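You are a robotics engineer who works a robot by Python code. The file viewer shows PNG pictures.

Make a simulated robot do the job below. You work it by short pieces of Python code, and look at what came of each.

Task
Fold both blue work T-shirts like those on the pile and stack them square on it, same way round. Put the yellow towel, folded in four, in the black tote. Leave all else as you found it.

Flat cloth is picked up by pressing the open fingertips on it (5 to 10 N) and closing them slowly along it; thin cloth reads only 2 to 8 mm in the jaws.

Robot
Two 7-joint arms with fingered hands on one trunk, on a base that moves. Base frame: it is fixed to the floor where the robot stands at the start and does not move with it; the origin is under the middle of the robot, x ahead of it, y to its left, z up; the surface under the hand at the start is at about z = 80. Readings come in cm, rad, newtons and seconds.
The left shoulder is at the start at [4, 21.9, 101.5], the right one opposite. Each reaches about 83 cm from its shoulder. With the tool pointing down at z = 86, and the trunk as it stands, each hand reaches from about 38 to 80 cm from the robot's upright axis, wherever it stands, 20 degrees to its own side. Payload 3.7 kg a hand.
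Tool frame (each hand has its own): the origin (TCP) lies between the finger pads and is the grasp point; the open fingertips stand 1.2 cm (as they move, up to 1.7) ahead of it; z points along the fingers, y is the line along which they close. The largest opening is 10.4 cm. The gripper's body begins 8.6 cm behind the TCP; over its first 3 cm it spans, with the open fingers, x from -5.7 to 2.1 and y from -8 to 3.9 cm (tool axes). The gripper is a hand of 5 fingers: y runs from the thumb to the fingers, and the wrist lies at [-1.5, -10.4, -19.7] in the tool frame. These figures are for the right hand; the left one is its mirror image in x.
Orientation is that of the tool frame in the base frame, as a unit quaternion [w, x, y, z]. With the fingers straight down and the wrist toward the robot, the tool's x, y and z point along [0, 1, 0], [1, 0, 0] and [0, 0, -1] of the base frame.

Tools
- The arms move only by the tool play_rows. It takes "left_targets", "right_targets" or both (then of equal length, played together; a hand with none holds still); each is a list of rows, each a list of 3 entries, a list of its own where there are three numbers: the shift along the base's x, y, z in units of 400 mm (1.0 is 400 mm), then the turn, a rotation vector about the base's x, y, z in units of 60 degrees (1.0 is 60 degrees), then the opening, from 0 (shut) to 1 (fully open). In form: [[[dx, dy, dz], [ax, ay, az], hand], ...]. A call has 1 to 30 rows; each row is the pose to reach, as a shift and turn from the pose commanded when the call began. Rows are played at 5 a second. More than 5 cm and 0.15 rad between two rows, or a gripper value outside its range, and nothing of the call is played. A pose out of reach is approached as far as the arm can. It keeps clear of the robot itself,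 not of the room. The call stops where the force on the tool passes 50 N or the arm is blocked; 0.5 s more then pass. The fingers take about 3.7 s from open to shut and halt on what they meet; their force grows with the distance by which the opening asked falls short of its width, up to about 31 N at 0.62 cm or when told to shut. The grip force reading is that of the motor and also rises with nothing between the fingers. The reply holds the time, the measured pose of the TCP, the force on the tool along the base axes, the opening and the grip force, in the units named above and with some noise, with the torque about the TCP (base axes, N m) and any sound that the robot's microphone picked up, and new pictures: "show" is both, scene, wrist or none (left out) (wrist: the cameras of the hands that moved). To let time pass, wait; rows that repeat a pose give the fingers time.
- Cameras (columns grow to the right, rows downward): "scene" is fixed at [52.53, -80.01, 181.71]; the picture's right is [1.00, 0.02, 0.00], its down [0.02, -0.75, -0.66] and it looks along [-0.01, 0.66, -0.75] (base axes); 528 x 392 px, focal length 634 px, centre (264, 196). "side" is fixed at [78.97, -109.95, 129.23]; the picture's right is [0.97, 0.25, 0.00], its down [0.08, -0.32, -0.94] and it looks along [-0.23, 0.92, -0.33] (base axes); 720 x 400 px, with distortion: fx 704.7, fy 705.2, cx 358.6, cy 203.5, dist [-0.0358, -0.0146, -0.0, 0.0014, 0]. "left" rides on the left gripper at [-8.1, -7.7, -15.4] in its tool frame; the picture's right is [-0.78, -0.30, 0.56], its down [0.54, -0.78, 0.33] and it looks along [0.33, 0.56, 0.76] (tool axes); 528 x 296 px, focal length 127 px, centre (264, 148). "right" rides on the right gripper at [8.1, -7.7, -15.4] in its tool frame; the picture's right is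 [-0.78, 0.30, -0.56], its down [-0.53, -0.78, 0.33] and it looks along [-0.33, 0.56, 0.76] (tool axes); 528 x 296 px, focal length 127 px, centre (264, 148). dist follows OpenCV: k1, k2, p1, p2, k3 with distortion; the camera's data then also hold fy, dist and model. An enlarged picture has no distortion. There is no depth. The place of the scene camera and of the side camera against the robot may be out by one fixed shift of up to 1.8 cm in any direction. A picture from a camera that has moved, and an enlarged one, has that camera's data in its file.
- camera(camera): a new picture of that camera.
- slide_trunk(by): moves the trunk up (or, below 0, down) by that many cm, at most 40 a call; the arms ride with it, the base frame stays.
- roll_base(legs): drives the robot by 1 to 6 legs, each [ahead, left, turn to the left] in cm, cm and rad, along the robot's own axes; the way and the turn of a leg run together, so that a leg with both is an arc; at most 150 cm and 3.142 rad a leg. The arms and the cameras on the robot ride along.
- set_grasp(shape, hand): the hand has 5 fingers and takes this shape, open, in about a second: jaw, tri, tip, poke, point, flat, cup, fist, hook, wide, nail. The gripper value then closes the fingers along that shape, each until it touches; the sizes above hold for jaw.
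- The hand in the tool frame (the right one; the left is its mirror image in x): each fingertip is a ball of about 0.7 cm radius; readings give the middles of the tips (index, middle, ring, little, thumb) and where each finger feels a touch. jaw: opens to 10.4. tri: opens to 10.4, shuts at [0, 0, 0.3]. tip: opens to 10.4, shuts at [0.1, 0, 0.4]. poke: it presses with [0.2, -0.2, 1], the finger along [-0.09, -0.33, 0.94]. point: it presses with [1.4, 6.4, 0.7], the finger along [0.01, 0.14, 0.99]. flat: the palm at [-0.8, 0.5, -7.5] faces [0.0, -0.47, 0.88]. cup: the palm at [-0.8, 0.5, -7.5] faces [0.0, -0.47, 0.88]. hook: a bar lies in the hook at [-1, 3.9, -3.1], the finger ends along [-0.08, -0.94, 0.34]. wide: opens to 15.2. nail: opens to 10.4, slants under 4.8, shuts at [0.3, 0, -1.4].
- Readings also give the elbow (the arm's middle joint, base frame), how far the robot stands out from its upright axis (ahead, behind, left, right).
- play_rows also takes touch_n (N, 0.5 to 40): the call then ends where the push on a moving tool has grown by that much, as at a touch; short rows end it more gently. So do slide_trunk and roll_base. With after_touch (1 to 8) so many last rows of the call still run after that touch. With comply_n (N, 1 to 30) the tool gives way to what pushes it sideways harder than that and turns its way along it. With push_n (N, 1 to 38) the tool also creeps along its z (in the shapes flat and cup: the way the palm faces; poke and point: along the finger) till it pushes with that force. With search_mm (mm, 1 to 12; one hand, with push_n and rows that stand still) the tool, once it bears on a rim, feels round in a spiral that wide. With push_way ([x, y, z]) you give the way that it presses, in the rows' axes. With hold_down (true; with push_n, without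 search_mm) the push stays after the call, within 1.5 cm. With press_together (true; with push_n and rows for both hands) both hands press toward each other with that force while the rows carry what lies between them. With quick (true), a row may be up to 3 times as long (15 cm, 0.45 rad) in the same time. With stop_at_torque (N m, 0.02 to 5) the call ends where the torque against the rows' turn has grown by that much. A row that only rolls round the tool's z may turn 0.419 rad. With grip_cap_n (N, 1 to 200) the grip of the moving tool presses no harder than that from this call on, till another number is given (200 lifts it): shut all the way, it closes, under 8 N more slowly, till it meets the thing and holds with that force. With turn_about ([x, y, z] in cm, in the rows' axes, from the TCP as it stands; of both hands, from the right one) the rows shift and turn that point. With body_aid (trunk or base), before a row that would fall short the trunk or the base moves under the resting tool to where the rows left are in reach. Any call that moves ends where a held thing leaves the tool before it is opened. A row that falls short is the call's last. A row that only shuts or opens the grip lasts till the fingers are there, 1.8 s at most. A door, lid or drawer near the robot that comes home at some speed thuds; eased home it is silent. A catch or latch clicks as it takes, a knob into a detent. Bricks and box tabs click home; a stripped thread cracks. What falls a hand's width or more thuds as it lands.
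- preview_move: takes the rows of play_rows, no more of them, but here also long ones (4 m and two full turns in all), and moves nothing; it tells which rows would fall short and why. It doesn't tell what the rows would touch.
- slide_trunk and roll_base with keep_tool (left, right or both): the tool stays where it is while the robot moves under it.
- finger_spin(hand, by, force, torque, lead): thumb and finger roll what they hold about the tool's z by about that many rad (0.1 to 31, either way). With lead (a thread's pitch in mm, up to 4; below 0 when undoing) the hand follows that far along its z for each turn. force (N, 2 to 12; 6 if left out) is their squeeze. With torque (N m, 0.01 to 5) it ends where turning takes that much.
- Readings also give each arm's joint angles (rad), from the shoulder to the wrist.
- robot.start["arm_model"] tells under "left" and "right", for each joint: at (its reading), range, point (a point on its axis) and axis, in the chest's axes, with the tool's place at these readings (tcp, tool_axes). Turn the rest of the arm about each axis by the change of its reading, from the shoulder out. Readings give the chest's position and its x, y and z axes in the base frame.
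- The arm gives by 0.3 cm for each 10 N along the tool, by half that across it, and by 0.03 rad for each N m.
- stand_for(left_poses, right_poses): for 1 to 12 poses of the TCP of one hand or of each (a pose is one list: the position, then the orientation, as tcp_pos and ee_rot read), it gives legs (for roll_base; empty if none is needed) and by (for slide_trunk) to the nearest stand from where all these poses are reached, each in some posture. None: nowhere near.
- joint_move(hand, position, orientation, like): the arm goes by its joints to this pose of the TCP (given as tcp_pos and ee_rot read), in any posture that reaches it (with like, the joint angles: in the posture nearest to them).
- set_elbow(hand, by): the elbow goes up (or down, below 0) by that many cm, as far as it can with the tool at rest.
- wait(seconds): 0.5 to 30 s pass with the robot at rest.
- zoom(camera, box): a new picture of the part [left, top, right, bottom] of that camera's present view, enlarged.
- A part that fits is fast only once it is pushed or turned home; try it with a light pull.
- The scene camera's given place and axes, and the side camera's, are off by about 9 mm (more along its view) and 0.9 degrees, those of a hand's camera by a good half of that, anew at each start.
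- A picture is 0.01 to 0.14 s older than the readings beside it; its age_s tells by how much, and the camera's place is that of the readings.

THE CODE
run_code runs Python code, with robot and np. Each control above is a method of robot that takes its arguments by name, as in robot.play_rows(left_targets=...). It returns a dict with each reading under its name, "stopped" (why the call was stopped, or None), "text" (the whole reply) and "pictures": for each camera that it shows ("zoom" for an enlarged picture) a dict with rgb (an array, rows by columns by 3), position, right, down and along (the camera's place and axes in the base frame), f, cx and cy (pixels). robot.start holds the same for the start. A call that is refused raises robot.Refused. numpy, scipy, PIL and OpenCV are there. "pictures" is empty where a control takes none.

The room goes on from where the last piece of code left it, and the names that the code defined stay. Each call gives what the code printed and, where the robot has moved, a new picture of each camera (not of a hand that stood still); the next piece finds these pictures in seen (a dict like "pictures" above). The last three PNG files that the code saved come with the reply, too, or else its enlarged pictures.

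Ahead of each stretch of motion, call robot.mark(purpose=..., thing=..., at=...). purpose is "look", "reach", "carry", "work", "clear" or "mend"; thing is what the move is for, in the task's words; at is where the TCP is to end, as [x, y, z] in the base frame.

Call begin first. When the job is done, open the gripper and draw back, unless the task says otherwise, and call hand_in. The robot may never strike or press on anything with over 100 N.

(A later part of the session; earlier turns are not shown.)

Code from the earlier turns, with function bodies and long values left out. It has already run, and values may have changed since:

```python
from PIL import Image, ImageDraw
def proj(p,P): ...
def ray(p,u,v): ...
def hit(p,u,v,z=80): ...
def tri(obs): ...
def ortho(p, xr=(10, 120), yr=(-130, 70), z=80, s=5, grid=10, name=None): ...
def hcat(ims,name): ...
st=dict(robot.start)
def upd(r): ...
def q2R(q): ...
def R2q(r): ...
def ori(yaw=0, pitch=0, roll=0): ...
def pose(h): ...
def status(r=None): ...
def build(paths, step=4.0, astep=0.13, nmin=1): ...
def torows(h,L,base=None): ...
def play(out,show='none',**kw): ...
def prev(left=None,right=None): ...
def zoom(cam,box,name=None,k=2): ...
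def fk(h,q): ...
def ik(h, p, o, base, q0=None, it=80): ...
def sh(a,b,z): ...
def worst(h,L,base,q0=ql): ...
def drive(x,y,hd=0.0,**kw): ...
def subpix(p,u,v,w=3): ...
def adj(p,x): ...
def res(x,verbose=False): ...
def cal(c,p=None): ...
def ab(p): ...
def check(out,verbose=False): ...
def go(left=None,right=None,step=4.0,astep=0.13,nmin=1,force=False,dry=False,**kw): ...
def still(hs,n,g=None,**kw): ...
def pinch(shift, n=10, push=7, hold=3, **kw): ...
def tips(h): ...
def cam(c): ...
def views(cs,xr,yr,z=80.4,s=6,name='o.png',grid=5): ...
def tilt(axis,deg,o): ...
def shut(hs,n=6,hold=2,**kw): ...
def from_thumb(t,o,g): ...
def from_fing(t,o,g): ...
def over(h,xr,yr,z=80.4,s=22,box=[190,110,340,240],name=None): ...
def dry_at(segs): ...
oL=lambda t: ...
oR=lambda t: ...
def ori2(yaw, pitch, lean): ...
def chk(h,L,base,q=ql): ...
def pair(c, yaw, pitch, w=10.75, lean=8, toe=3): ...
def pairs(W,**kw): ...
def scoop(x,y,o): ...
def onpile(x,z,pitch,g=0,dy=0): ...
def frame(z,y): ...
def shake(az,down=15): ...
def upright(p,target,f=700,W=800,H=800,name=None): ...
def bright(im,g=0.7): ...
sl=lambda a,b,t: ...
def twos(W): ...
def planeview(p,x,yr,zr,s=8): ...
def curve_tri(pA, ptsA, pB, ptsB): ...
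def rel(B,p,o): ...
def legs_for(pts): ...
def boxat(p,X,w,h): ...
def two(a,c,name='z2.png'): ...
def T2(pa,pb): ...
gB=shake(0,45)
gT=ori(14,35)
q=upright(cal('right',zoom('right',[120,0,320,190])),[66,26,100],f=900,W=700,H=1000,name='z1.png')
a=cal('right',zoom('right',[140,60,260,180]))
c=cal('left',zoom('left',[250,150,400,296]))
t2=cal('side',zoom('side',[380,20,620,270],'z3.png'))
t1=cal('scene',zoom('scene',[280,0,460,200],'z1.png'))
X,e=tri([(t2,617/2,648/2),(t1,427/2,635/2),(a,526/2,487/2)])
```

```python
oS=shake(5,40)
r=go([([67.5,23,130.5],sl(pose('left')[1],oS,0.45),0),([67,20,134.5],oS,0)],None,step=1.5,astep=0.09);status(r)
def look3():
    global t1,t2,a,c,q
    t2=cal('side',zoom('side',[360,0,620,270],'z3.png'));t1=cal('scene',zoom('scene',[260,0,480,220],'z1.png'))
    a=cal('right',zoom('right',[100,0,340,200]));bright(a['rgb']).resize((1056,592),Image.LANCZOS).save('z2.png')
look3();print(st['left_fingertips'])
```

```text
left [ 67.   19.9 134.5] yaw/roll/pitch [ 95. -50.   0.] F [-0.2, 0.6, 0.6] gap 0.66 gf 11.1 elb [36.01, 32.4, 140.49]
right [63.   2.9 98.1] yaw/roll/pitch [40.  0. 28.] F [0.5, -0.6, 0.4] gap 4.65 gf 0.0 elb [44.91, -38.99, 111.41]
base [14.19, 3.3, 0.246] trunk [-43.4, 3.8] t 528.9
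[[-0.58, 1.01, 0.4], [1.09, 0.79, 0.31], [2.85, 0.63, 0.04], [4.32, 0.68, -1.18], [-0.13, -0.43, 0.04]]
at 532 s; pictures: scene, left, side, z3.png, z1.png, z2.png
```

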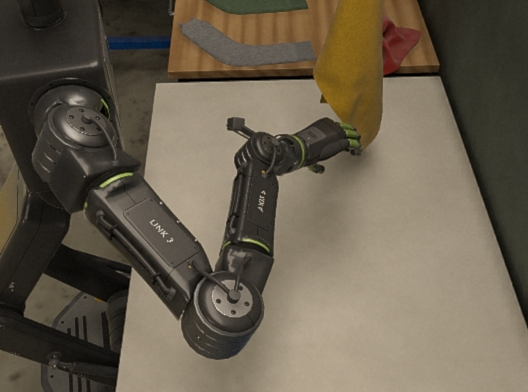

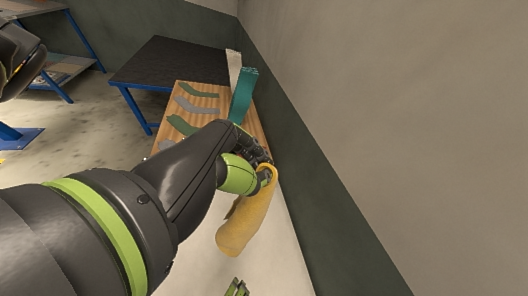

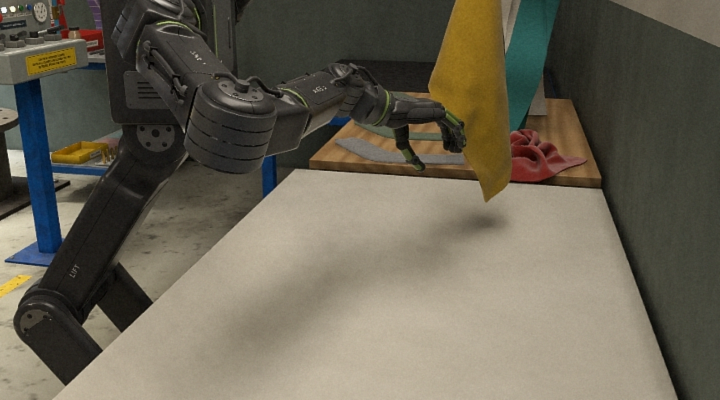

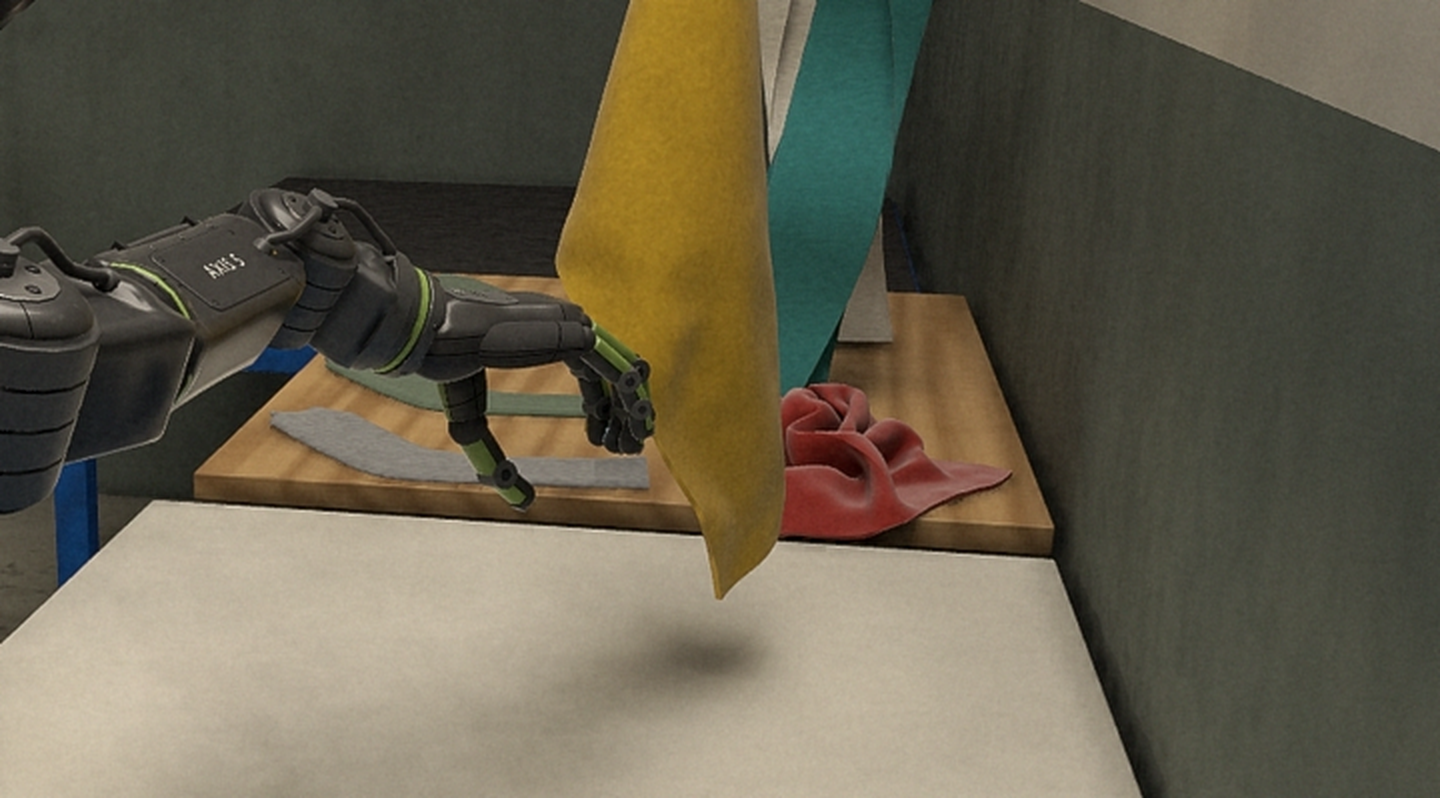

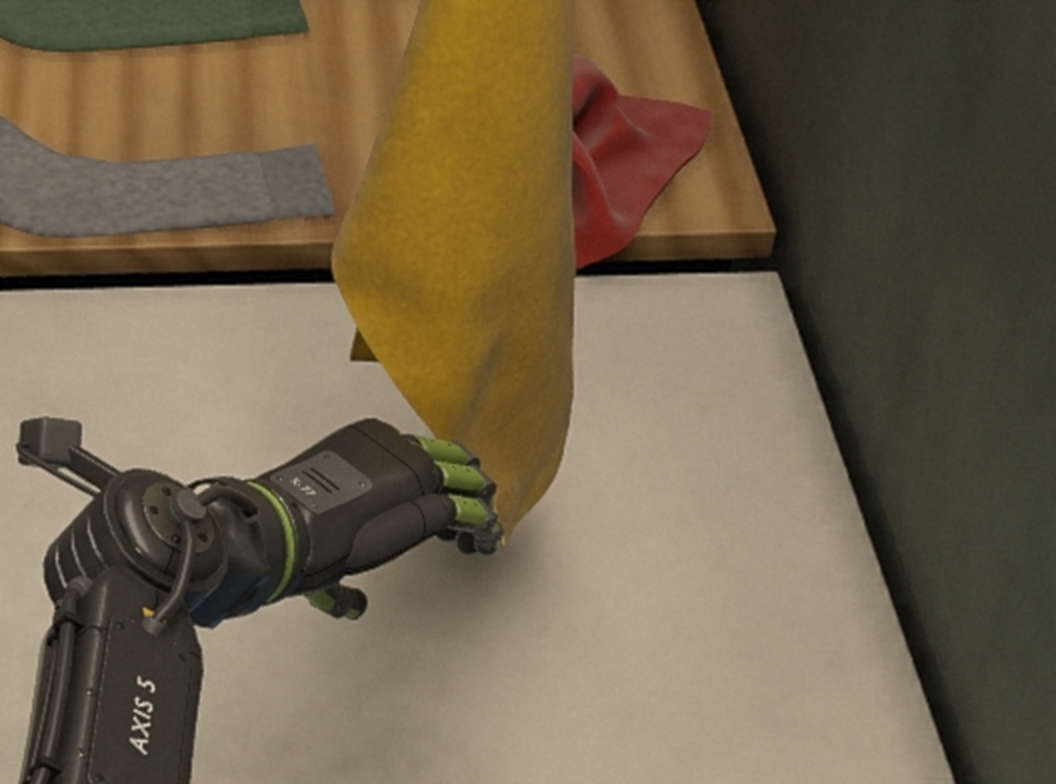

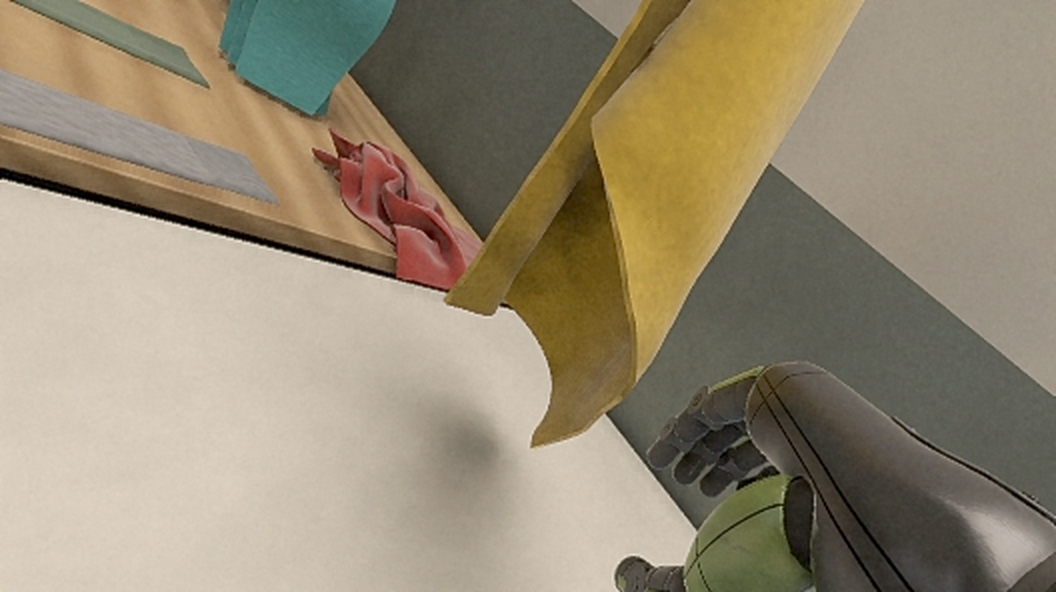

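```python
look3()
c=cal('left',zoom('left',[195,155,305,275]));bright(c['rgb']).resize((1056,592),Image.LANCZOS).save('z3.png')
print(a['position'],c['position'])
```

```text
[ 47.41501604   0.57955015 107.77135272] [ 60.78265335  11.87660251 150.29600737]
at 533 s; pictures: z1.png, z2.png, z3.png
```

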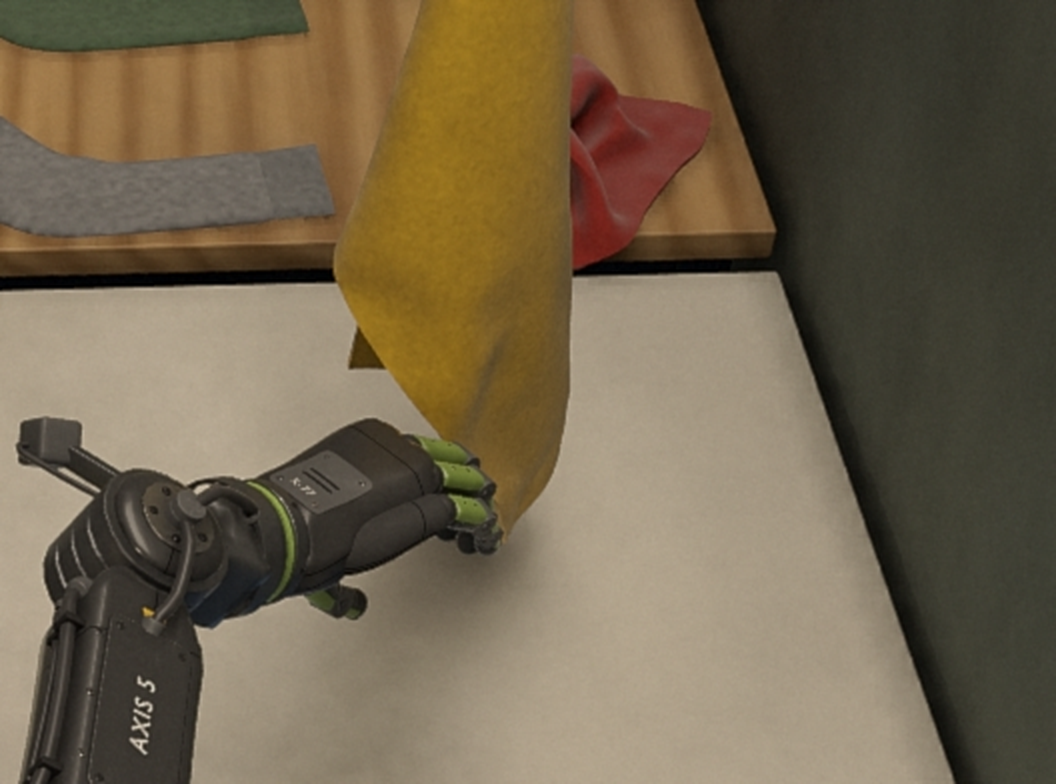

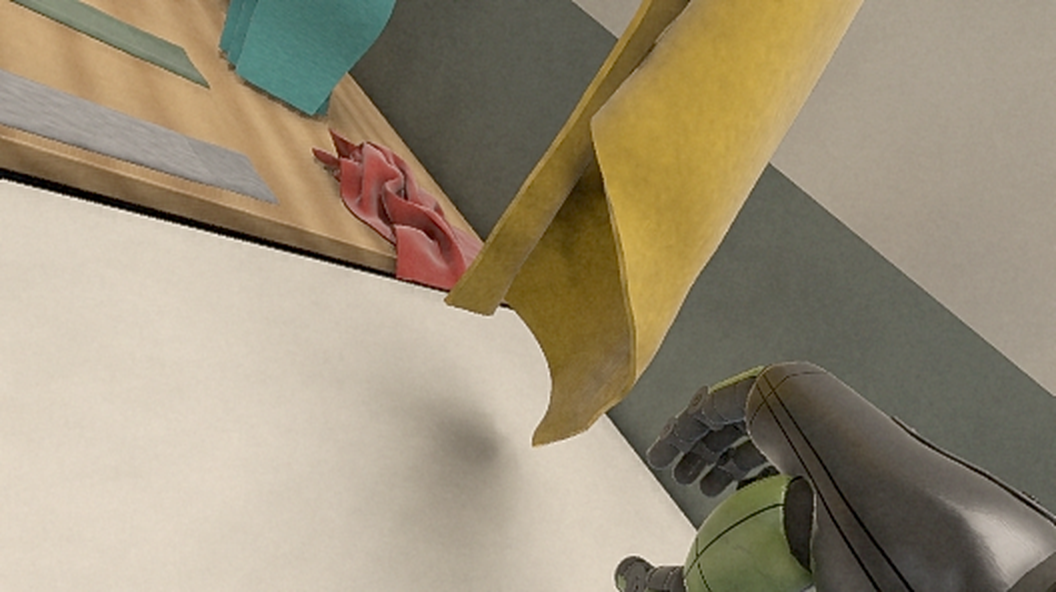

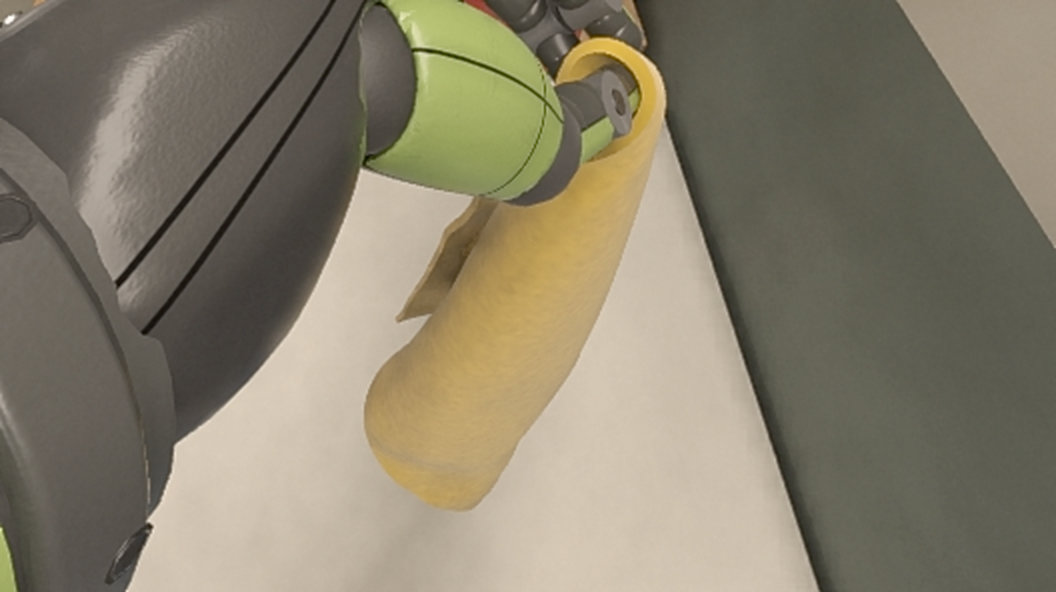

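```python
Bp=pose('left')[0]
X,e=tri([(a,445/2,299/2),(c,398/2,320/2),(t1,349/2,367/2)]);print('F',X,e,np.linalg.norm(X-Bp));F=X
X,e=tri([(a,535/2,444/2),(t2,720/2,598/2)]);print('G',X,e,np.linalg.norm(X-Bp))
for o in curve_tri(a,[(460,305),(475,310),(492,314)],t1,[(349,367),(385,368),(430,368)]):print('bottom',o)
for o in curve_tri(a,[(470,262),(500,215),(540,155),(580,100)],c,[(398,320),(420,280),(445,232),(475,198)]):print('long',o)
for o in curve_tri(a,[(593,122),(603,180),(620,260),(633,330)],t1,[(336,255),(340,290),(360,330),(400,390),(440,440)]):print('side',o)
```

```text
F [61.3724629  21.7801457  95.24168251] [0.20255860870875333, 0.4209603750243089, 0.28353601841321535] 39.70841430203205
G [71.44645774 16.71441255 85.97384393] [0.126156178314576, 0.12615617831457085] 48.830737133213724
bottom (array([62.1, 21.1, 95.6]), 0.01)
bottom (array([63.3, 21.2, 95.4]), 0.0)
bottom (array([64.3, 21. , 95.6]), 0.0)
long (array([67.7, 30.5, 94.3]), 0.19)
long (array([67. , 28.8, 99.5]), 0.13)
long (array([ 66.4,  27.1, 104.8]), 0.11)
long (array([ 65.9,  25.7, 108.8]), 0.17)
side (array([ 59.8,  15.6, 108.1]), 0.21)
side (array([ 60.1,  14.2, 106.9]), 0.0)
side (array([ 61.5,  12.4, 105. ]), 0.02)
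side (array([ 63.4,  10.8, 102.8]), 0.02)
at 533 s; pictures: none, as the robot has not moved
```

```python
def shakeR(az,down=10):
    a_=np.radians(az);d=np.radians(down)
    return frame([np.cos(a_)*np.cos(d),np.sin(a_)*np.cos(d),-np.sin(d)],[np.sin(a_),-np.cos(a_),0])
pF=np.array([63.6,21.5,97.6])
for az in (30,40,50,60):
    o=shakeR(az,5);zF=o.apply([0,0,1])
    print(az,go(None,[([58,7,98],sl(pose('right')[1],o,0.55),0.42),(pF-7*zF,o,0.4),(pF,o,0.4)],dry=True))
```

```text
every row is in reach
30 True
every row is in reach
40 True
every row is in reach
50 True
every row is in reach
60 True
at 533 s; pictures: scene, side
```

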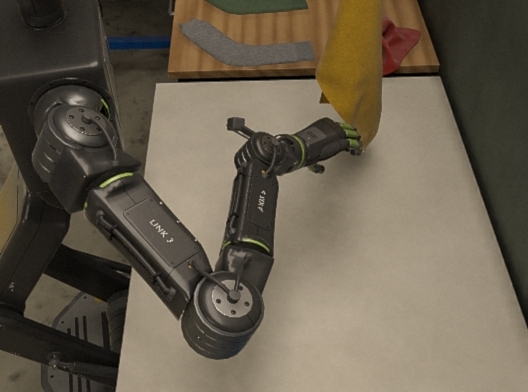

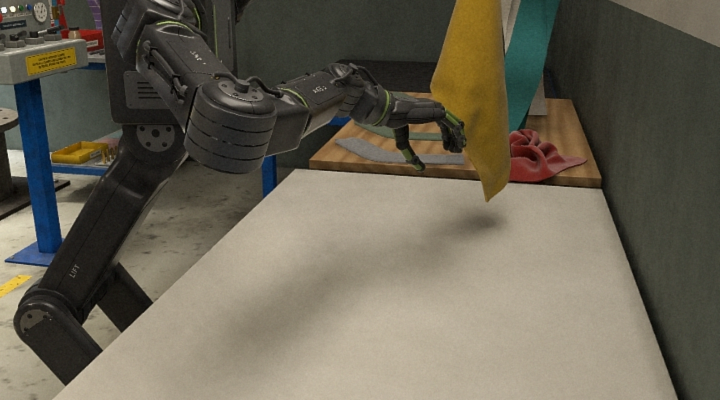

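```python
robot.mark(purpose='reach',thing='yellow towel, second corner',at=[63.6,21.5,97.6])
oF=shakeR(30,5);zF=oF.apply([0,0,1])
r=go(None,[([56,8,98],sl(pose('right')[1],oF,0.55),0.42),(pF-8*zF,oF,0.4),(pF-5*zF,oF,0.4)],step=2.5,astep=0.13);status(r)
t2=cal('side',zoom('side',[360,40,560,220],'z3.png'));t1=cal('scene',zoom('scene',[260,30,420,170],'z1.png'))
a=cal('right',zoom('right',[170,90,370,260]));bright(a['rgb']).resize((1056,592),Image.LANCZOS).save('z2.png')
c=cal('left',zoom('left',[195,155,305,275]))
print(proj(a,F)*2,proj(a,pF)*2)
```

```text
left [ 67.   20.1 134.4] yaw/roll/pitch [ 95. -50.   0.] F [-0.3, 0.6, 0.7] gap 0.66 gf 10.9 elb [36.01, 32.32, 140.49]
right [59.3 19.2 98. ] yaw/roll/pitch [-62.  85.  -1.] F [0.7, 0.0, 0.3] gap 4.3 gf 0.0 elb [36.4, -10.21, 91.41]
base [14.19, 3.31, 0.246] trunk [-43.4, 3.8] t 536.9
[503.98916148 350.87099525] [455.65063489 305.44875918]
at 538 s; pictures: scene, right, side, z3.png, z1.png, z2.png
```

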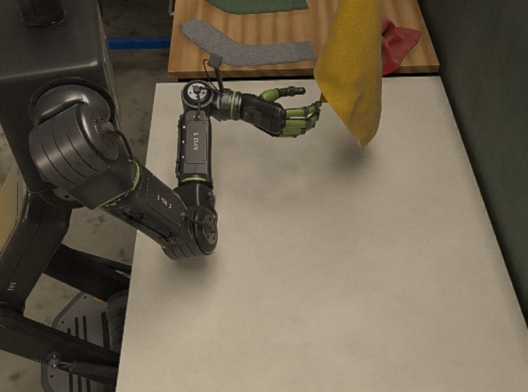

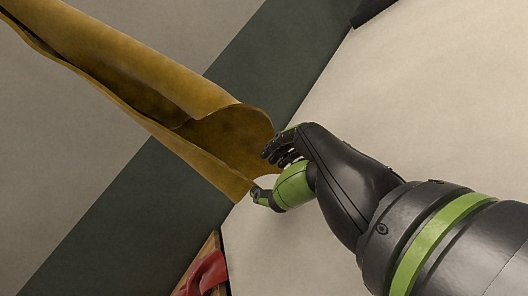

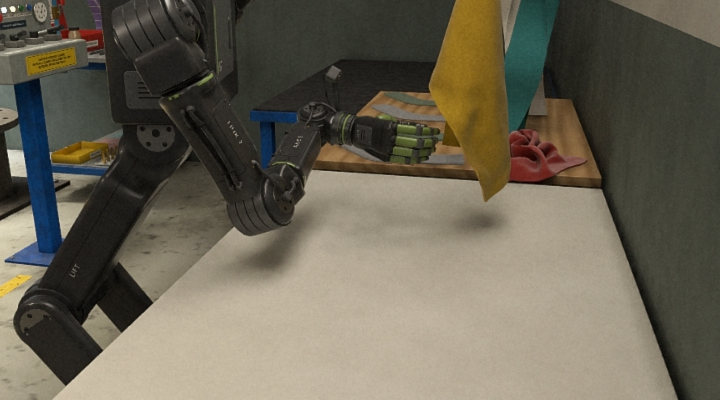

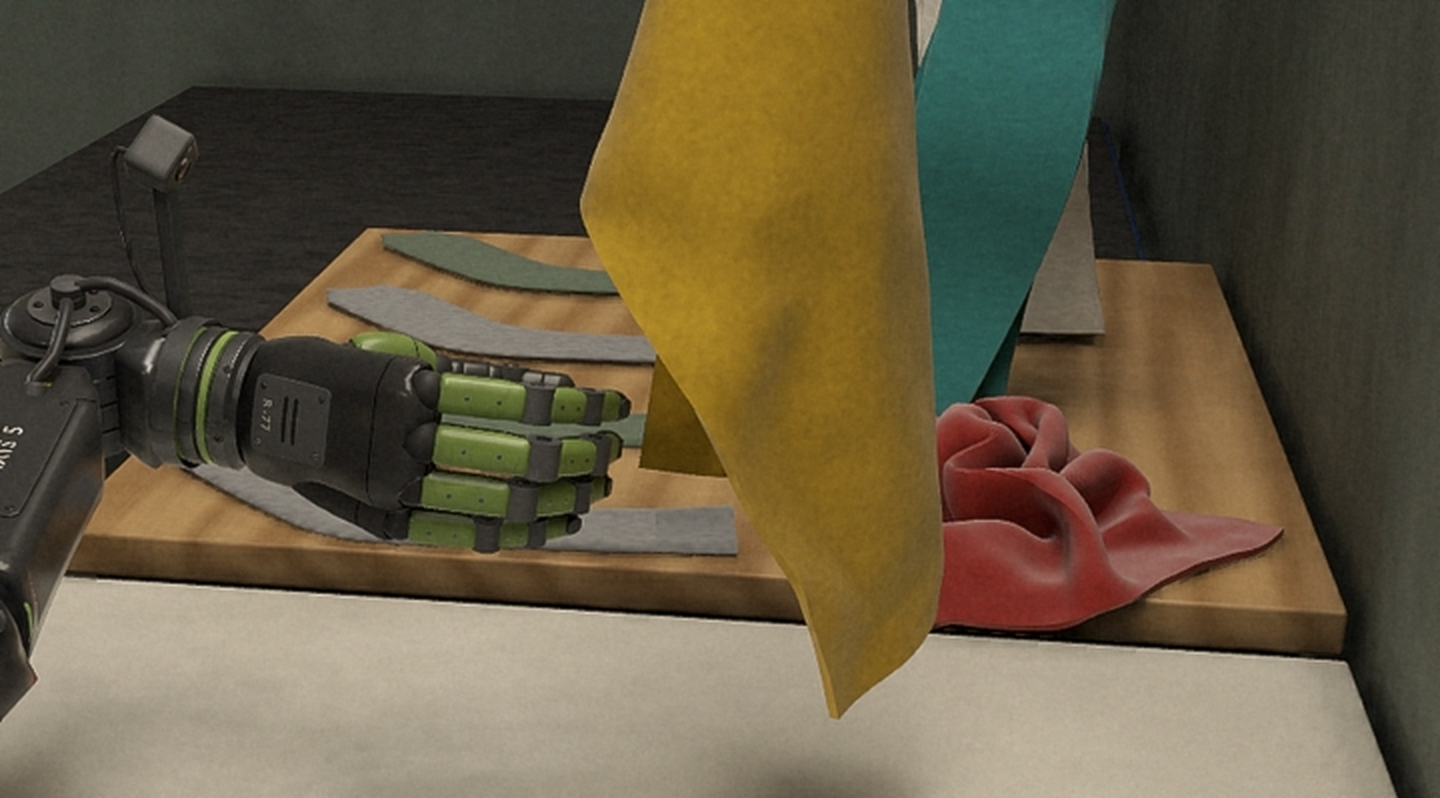

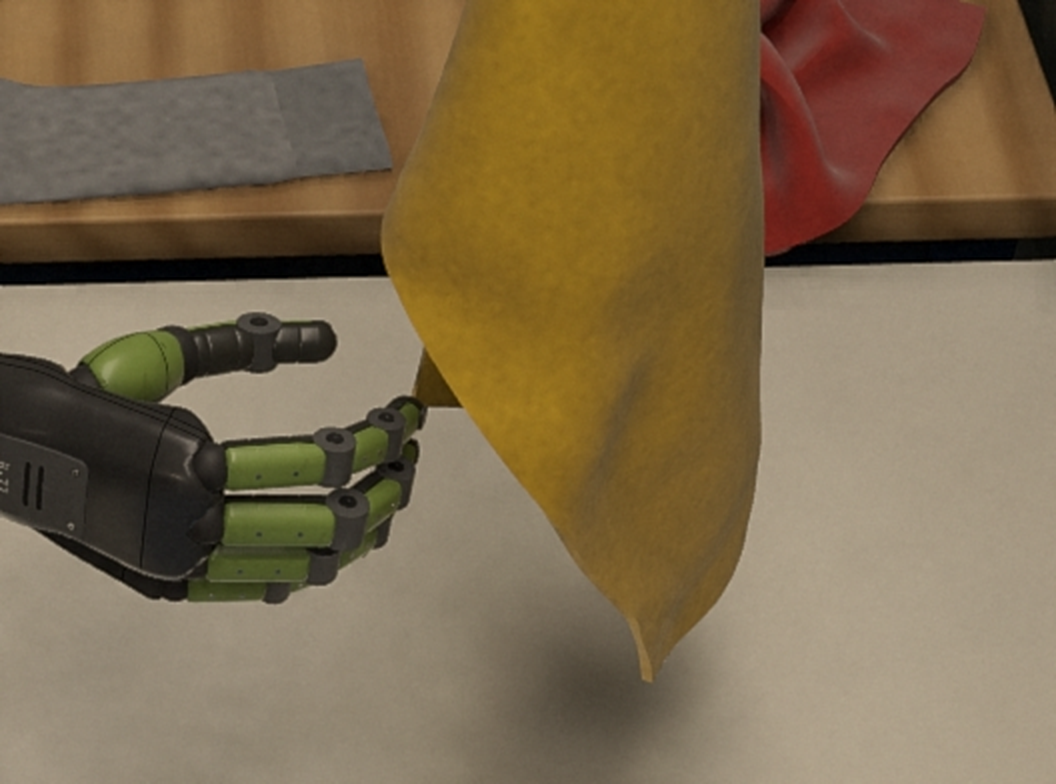

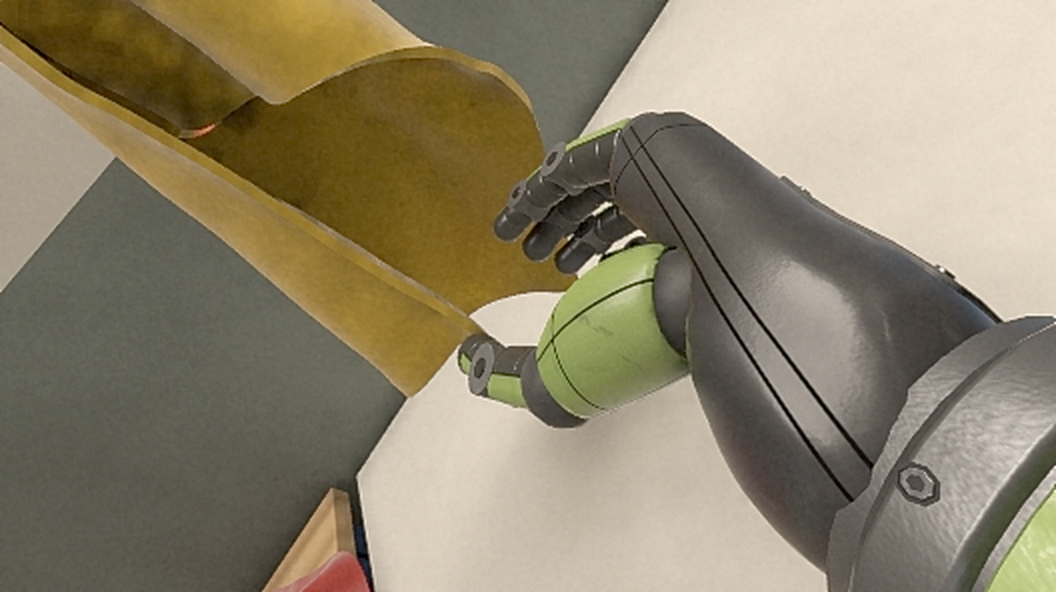

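```python
status()
ps={c:cam(c) for c in ('scene','side','left','right')}
two(ps['right'],ps['left'])
print(boxat(ps['scene'],[64,21,105],150,260) if True else '')
a=zoom('scene',boxat(ps['scene'],[64,21,100],200,200),'z1.png')
b=zoom('side',boxat(ps['side'],[64,21,105],220,220),'z3.png')
print(tips('right'))
```

```text
left [ 67.   20.1 134.4] yaw/roll/pitch [ 95. -50.   0.] F [-0.3, 0.6, 0.7] gap 0.66 gf 10.9 elb [36.01, 32.32, 140.49]
right [59.3 19.2 98. ] yaw/roll/pitch [-62.  85.  -1.] F [0.7, 0.0, 0.3] gap 4.3 gf 0.0 elb [36.4, -10.21, 91.41]
base [14.19, 3.31, 0.246] trunk [-43.4, 3.8] t 536.9
[260, 0, 410, 260]
[[60.9963654  16.96186322 98.53150991]
 [60.95344228 16.90768246 96.73980066]
 [60.51704572 16.59345164 95.07159293]
 [59.46396107 15.77543425 93.81665856]
 [58.05534061 21.90548161 97.92158338]]
at 538 s; pictures: z2.png, z1.png, z3.png
```

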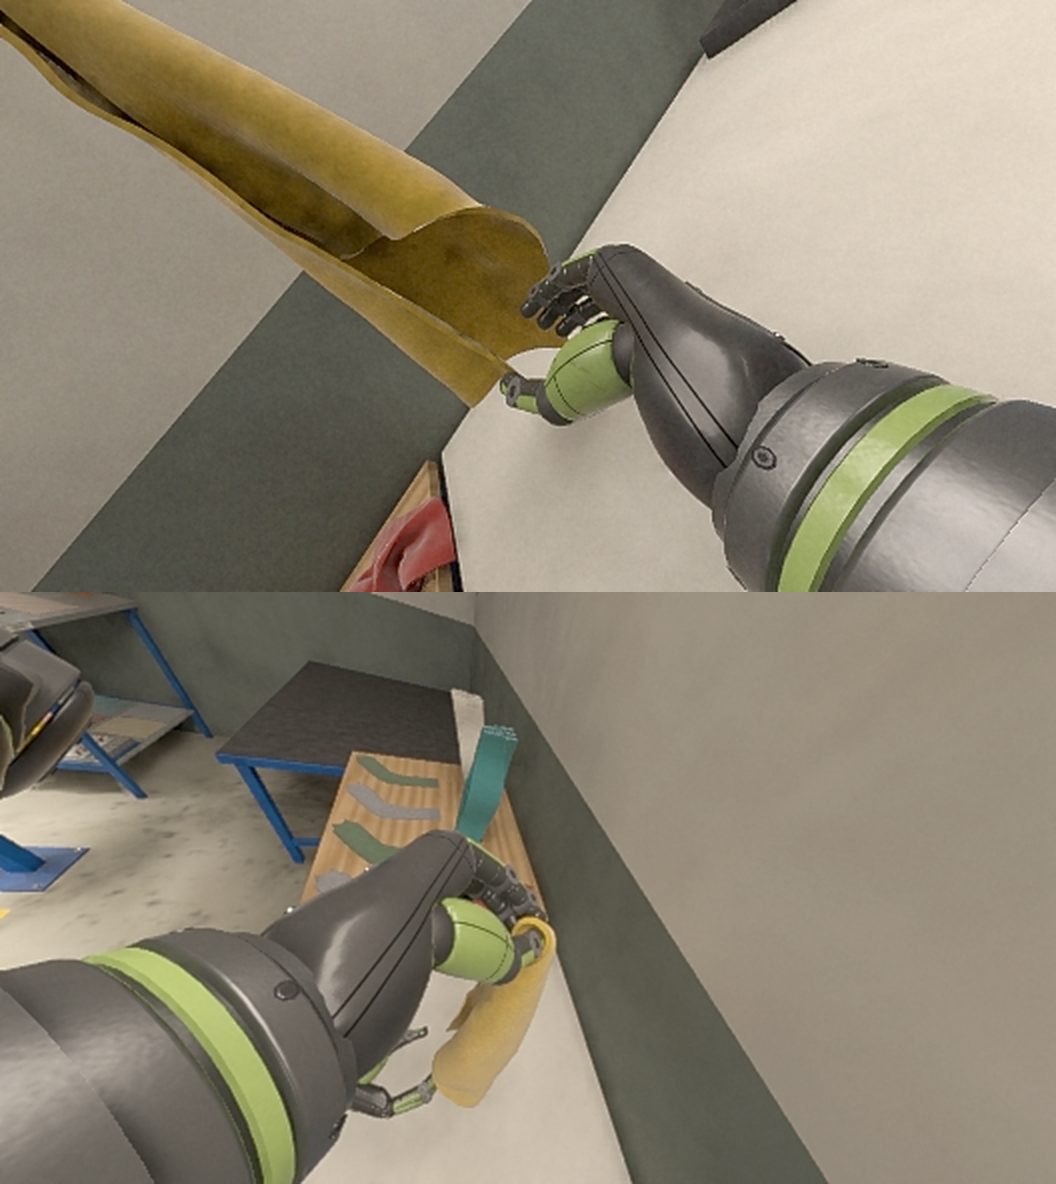

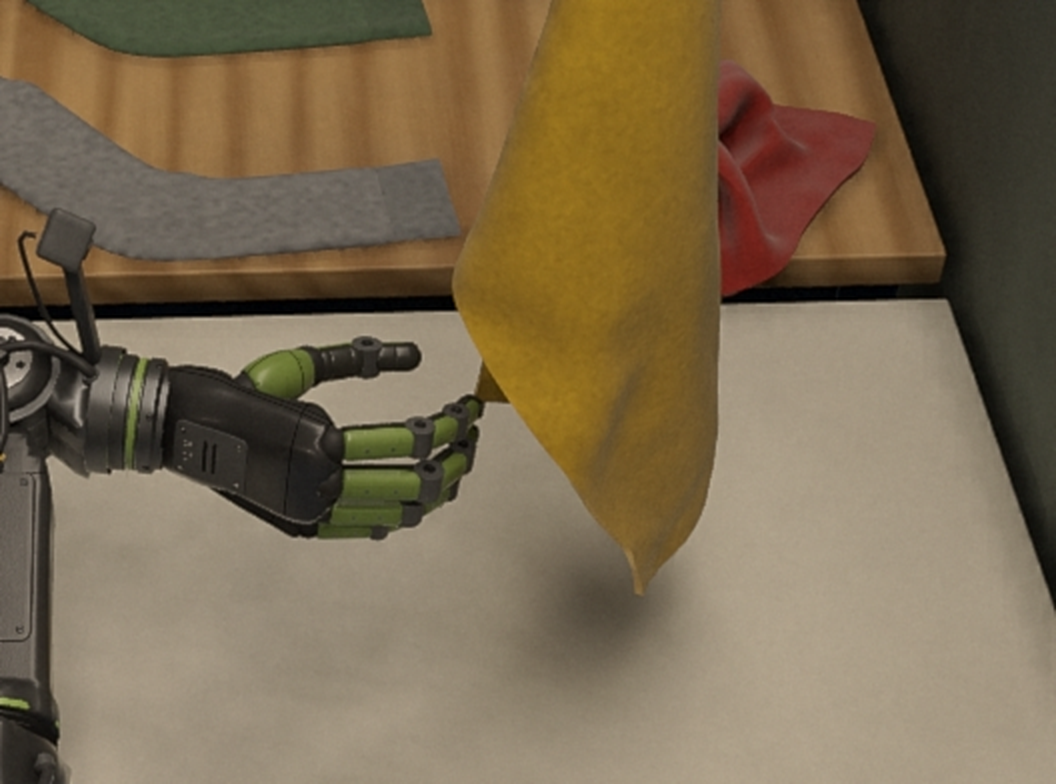

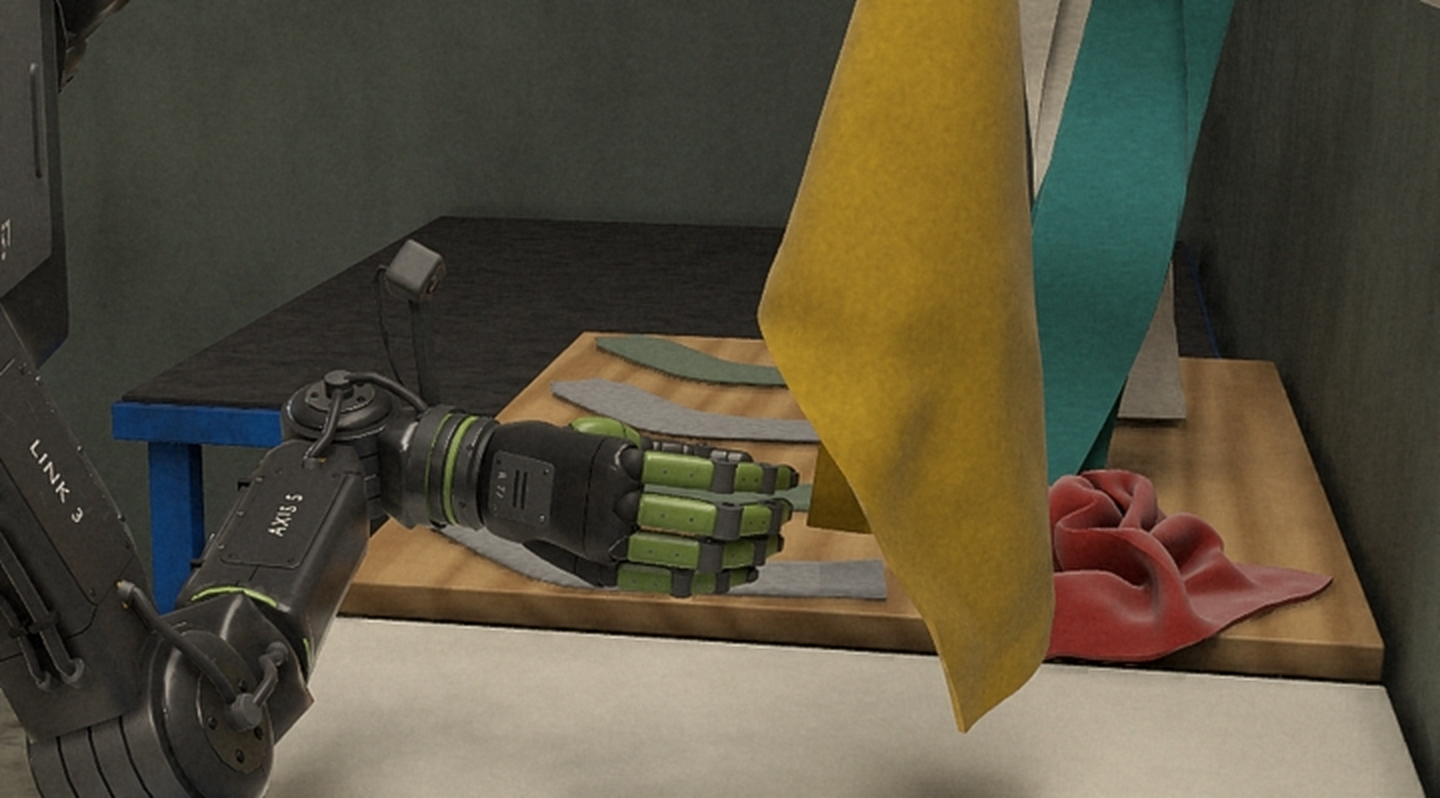

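```python
ac=cal('scene',a);bc=cal('side',b)
zr=zoom('right',[200,130,320,230],'z1.png'); zrc=cal('right',zr)
print(zr['rgb'].shape)
print(tri([(ac,476/2,402/2),(bc,808/2,527/2)]))
print(tri([(ac,476/2,402/2),(bc,808/2,527/2),(ps['right'],510/2,372/2)]))
for P in ([61.4,21.8,95.2],[63.6,21.5,97.6],[63.6,22.5,97.6],[61.4,21.8,100],[61.4,21.8,105]): print(P,proj(zrc,P)*2)
print([np.round(proj(zrc,t)*2) for t in tips('right')])
```

```text
(296, 528, 3)
(array([61.57804387, 21.94683715, 94.9733177 ]), [0.010734678366776572, 0.01073467836680266])
(array([61.80008205, 21.58568854, 95.6898821 ]), [0.4057490392778855, 0.6274713402545504, 0.9969425005140711])
[61.4, 21.8, 95.2] [546.42356121 360.49162698]
[63.6, 21.5, 97.6] [463.96374359 282.4675779 ]
[63.6, 22.5, 97.6] [443.78644626 311.27308144]
[61.4, 21.8, 100] [409.73333675 278.76962516]
[61.4, 21.8, 105] [233.96519386 173.68438919]
[array([567., 157.]), array([615., 191.]), array([670., 217.]), array([738., 226.]), array([514., 380.])]
at 538 s; pictures: z1.png
```

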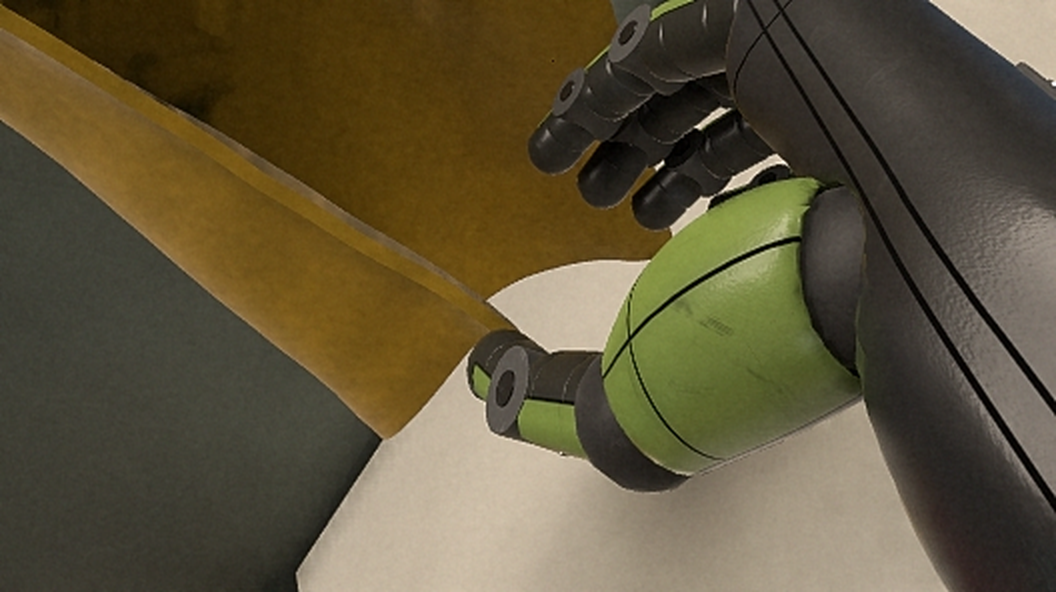

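```python
pF=np.array([63.7,22.6,97.6])
robot.mark(purpose='reach',thing='yellow towel, free corner',at=pF.tolist())
r=go(right=[(pF,oF,0.4)],step=1.5);print(r['stopped'])
zr=zoom('right',[200,130,320,230],'z1.png');status()
```

```text
None
left [ 67.   20.1 134.5] yaw/roll/pitch [ 95. -50.   0.] F [-0.3, 0.6, 0.8] gap 0.66 gf 10.7 elb [36.01, 32.32, 140.49]
right [63.7 22.6 97.6] yaw/roll/pitch [-62.  85.  -2.] F [0.5, -0.1, -0.1] gap 4.3 gf 0.0 elb [42.51, -7.6, 95.97]
base [14.19, 3.31, 0.246] trunk [-43.4, 3.8] t 539.0
at 539 s; pictures: scene, right, side, z1.png
```

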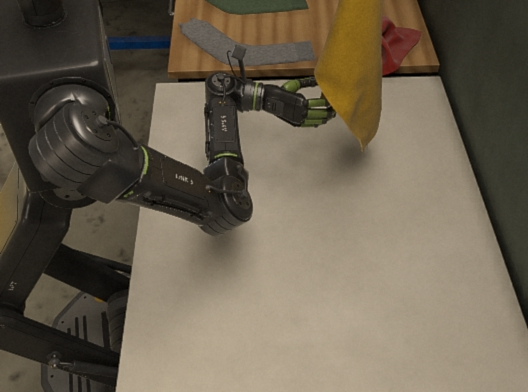

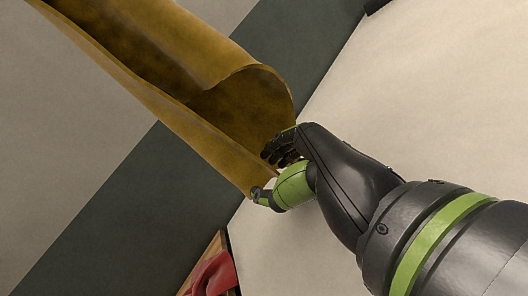

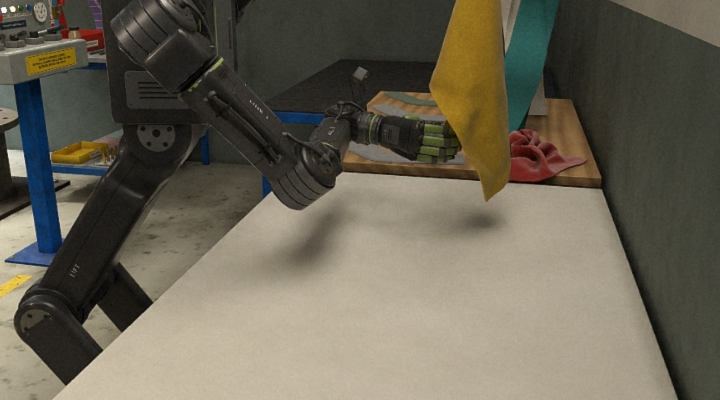

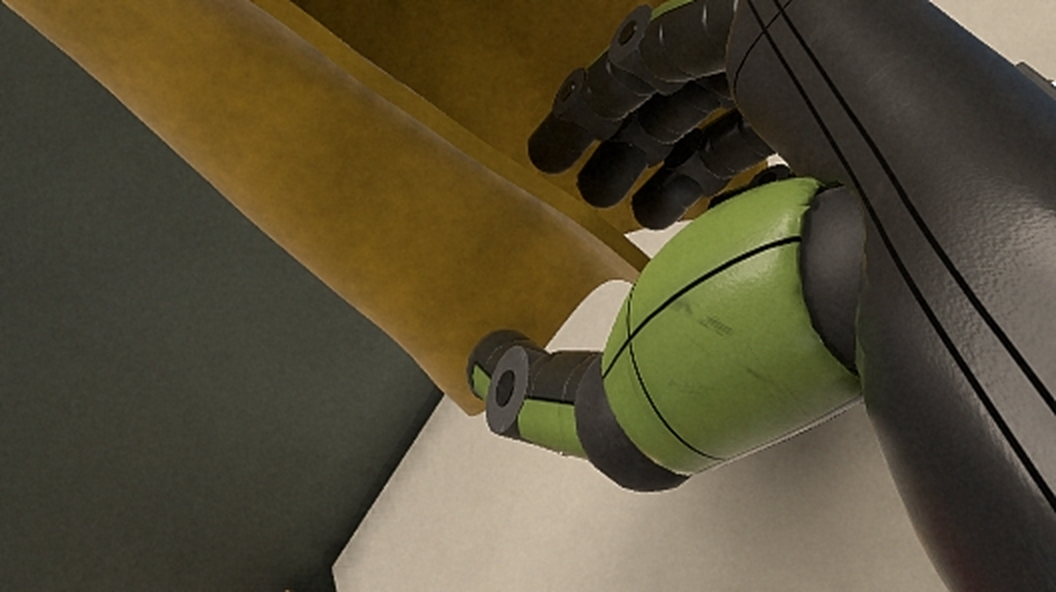

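```python
r=shut(['right'],n=4,hold=3,grip_cap_n=11);status(r)
print({k:v for k,v in st.items() if 'touch' in k})
zr=zoom('right',[200,130,320,230],'z1.png')
```

```text
left [ 67.   20.1 134.5] yaw/roll/pitch [ 95. -50.   0.] F [-0.2, 0.6, 0.7] gap 0.66 gf 10.9 elb [36.01, 32.32, 140.49]
right [63.8 22.7 97.6] yaw/roll/pitch [-62.  85.  -2.] F [0.4, -0.7, 0.0] gap 0.88 gf 11.2 elb [42.51, -7.6, 95.89]
base [14.19, 3.31, 0.246] trunk [-43.4, 3.8] t 543.0
{'right_touch': [None, None, None, None, [0.47, -0.83, 1.04]]}
at 543 s; pictures: scene, right, side, z1.png
```

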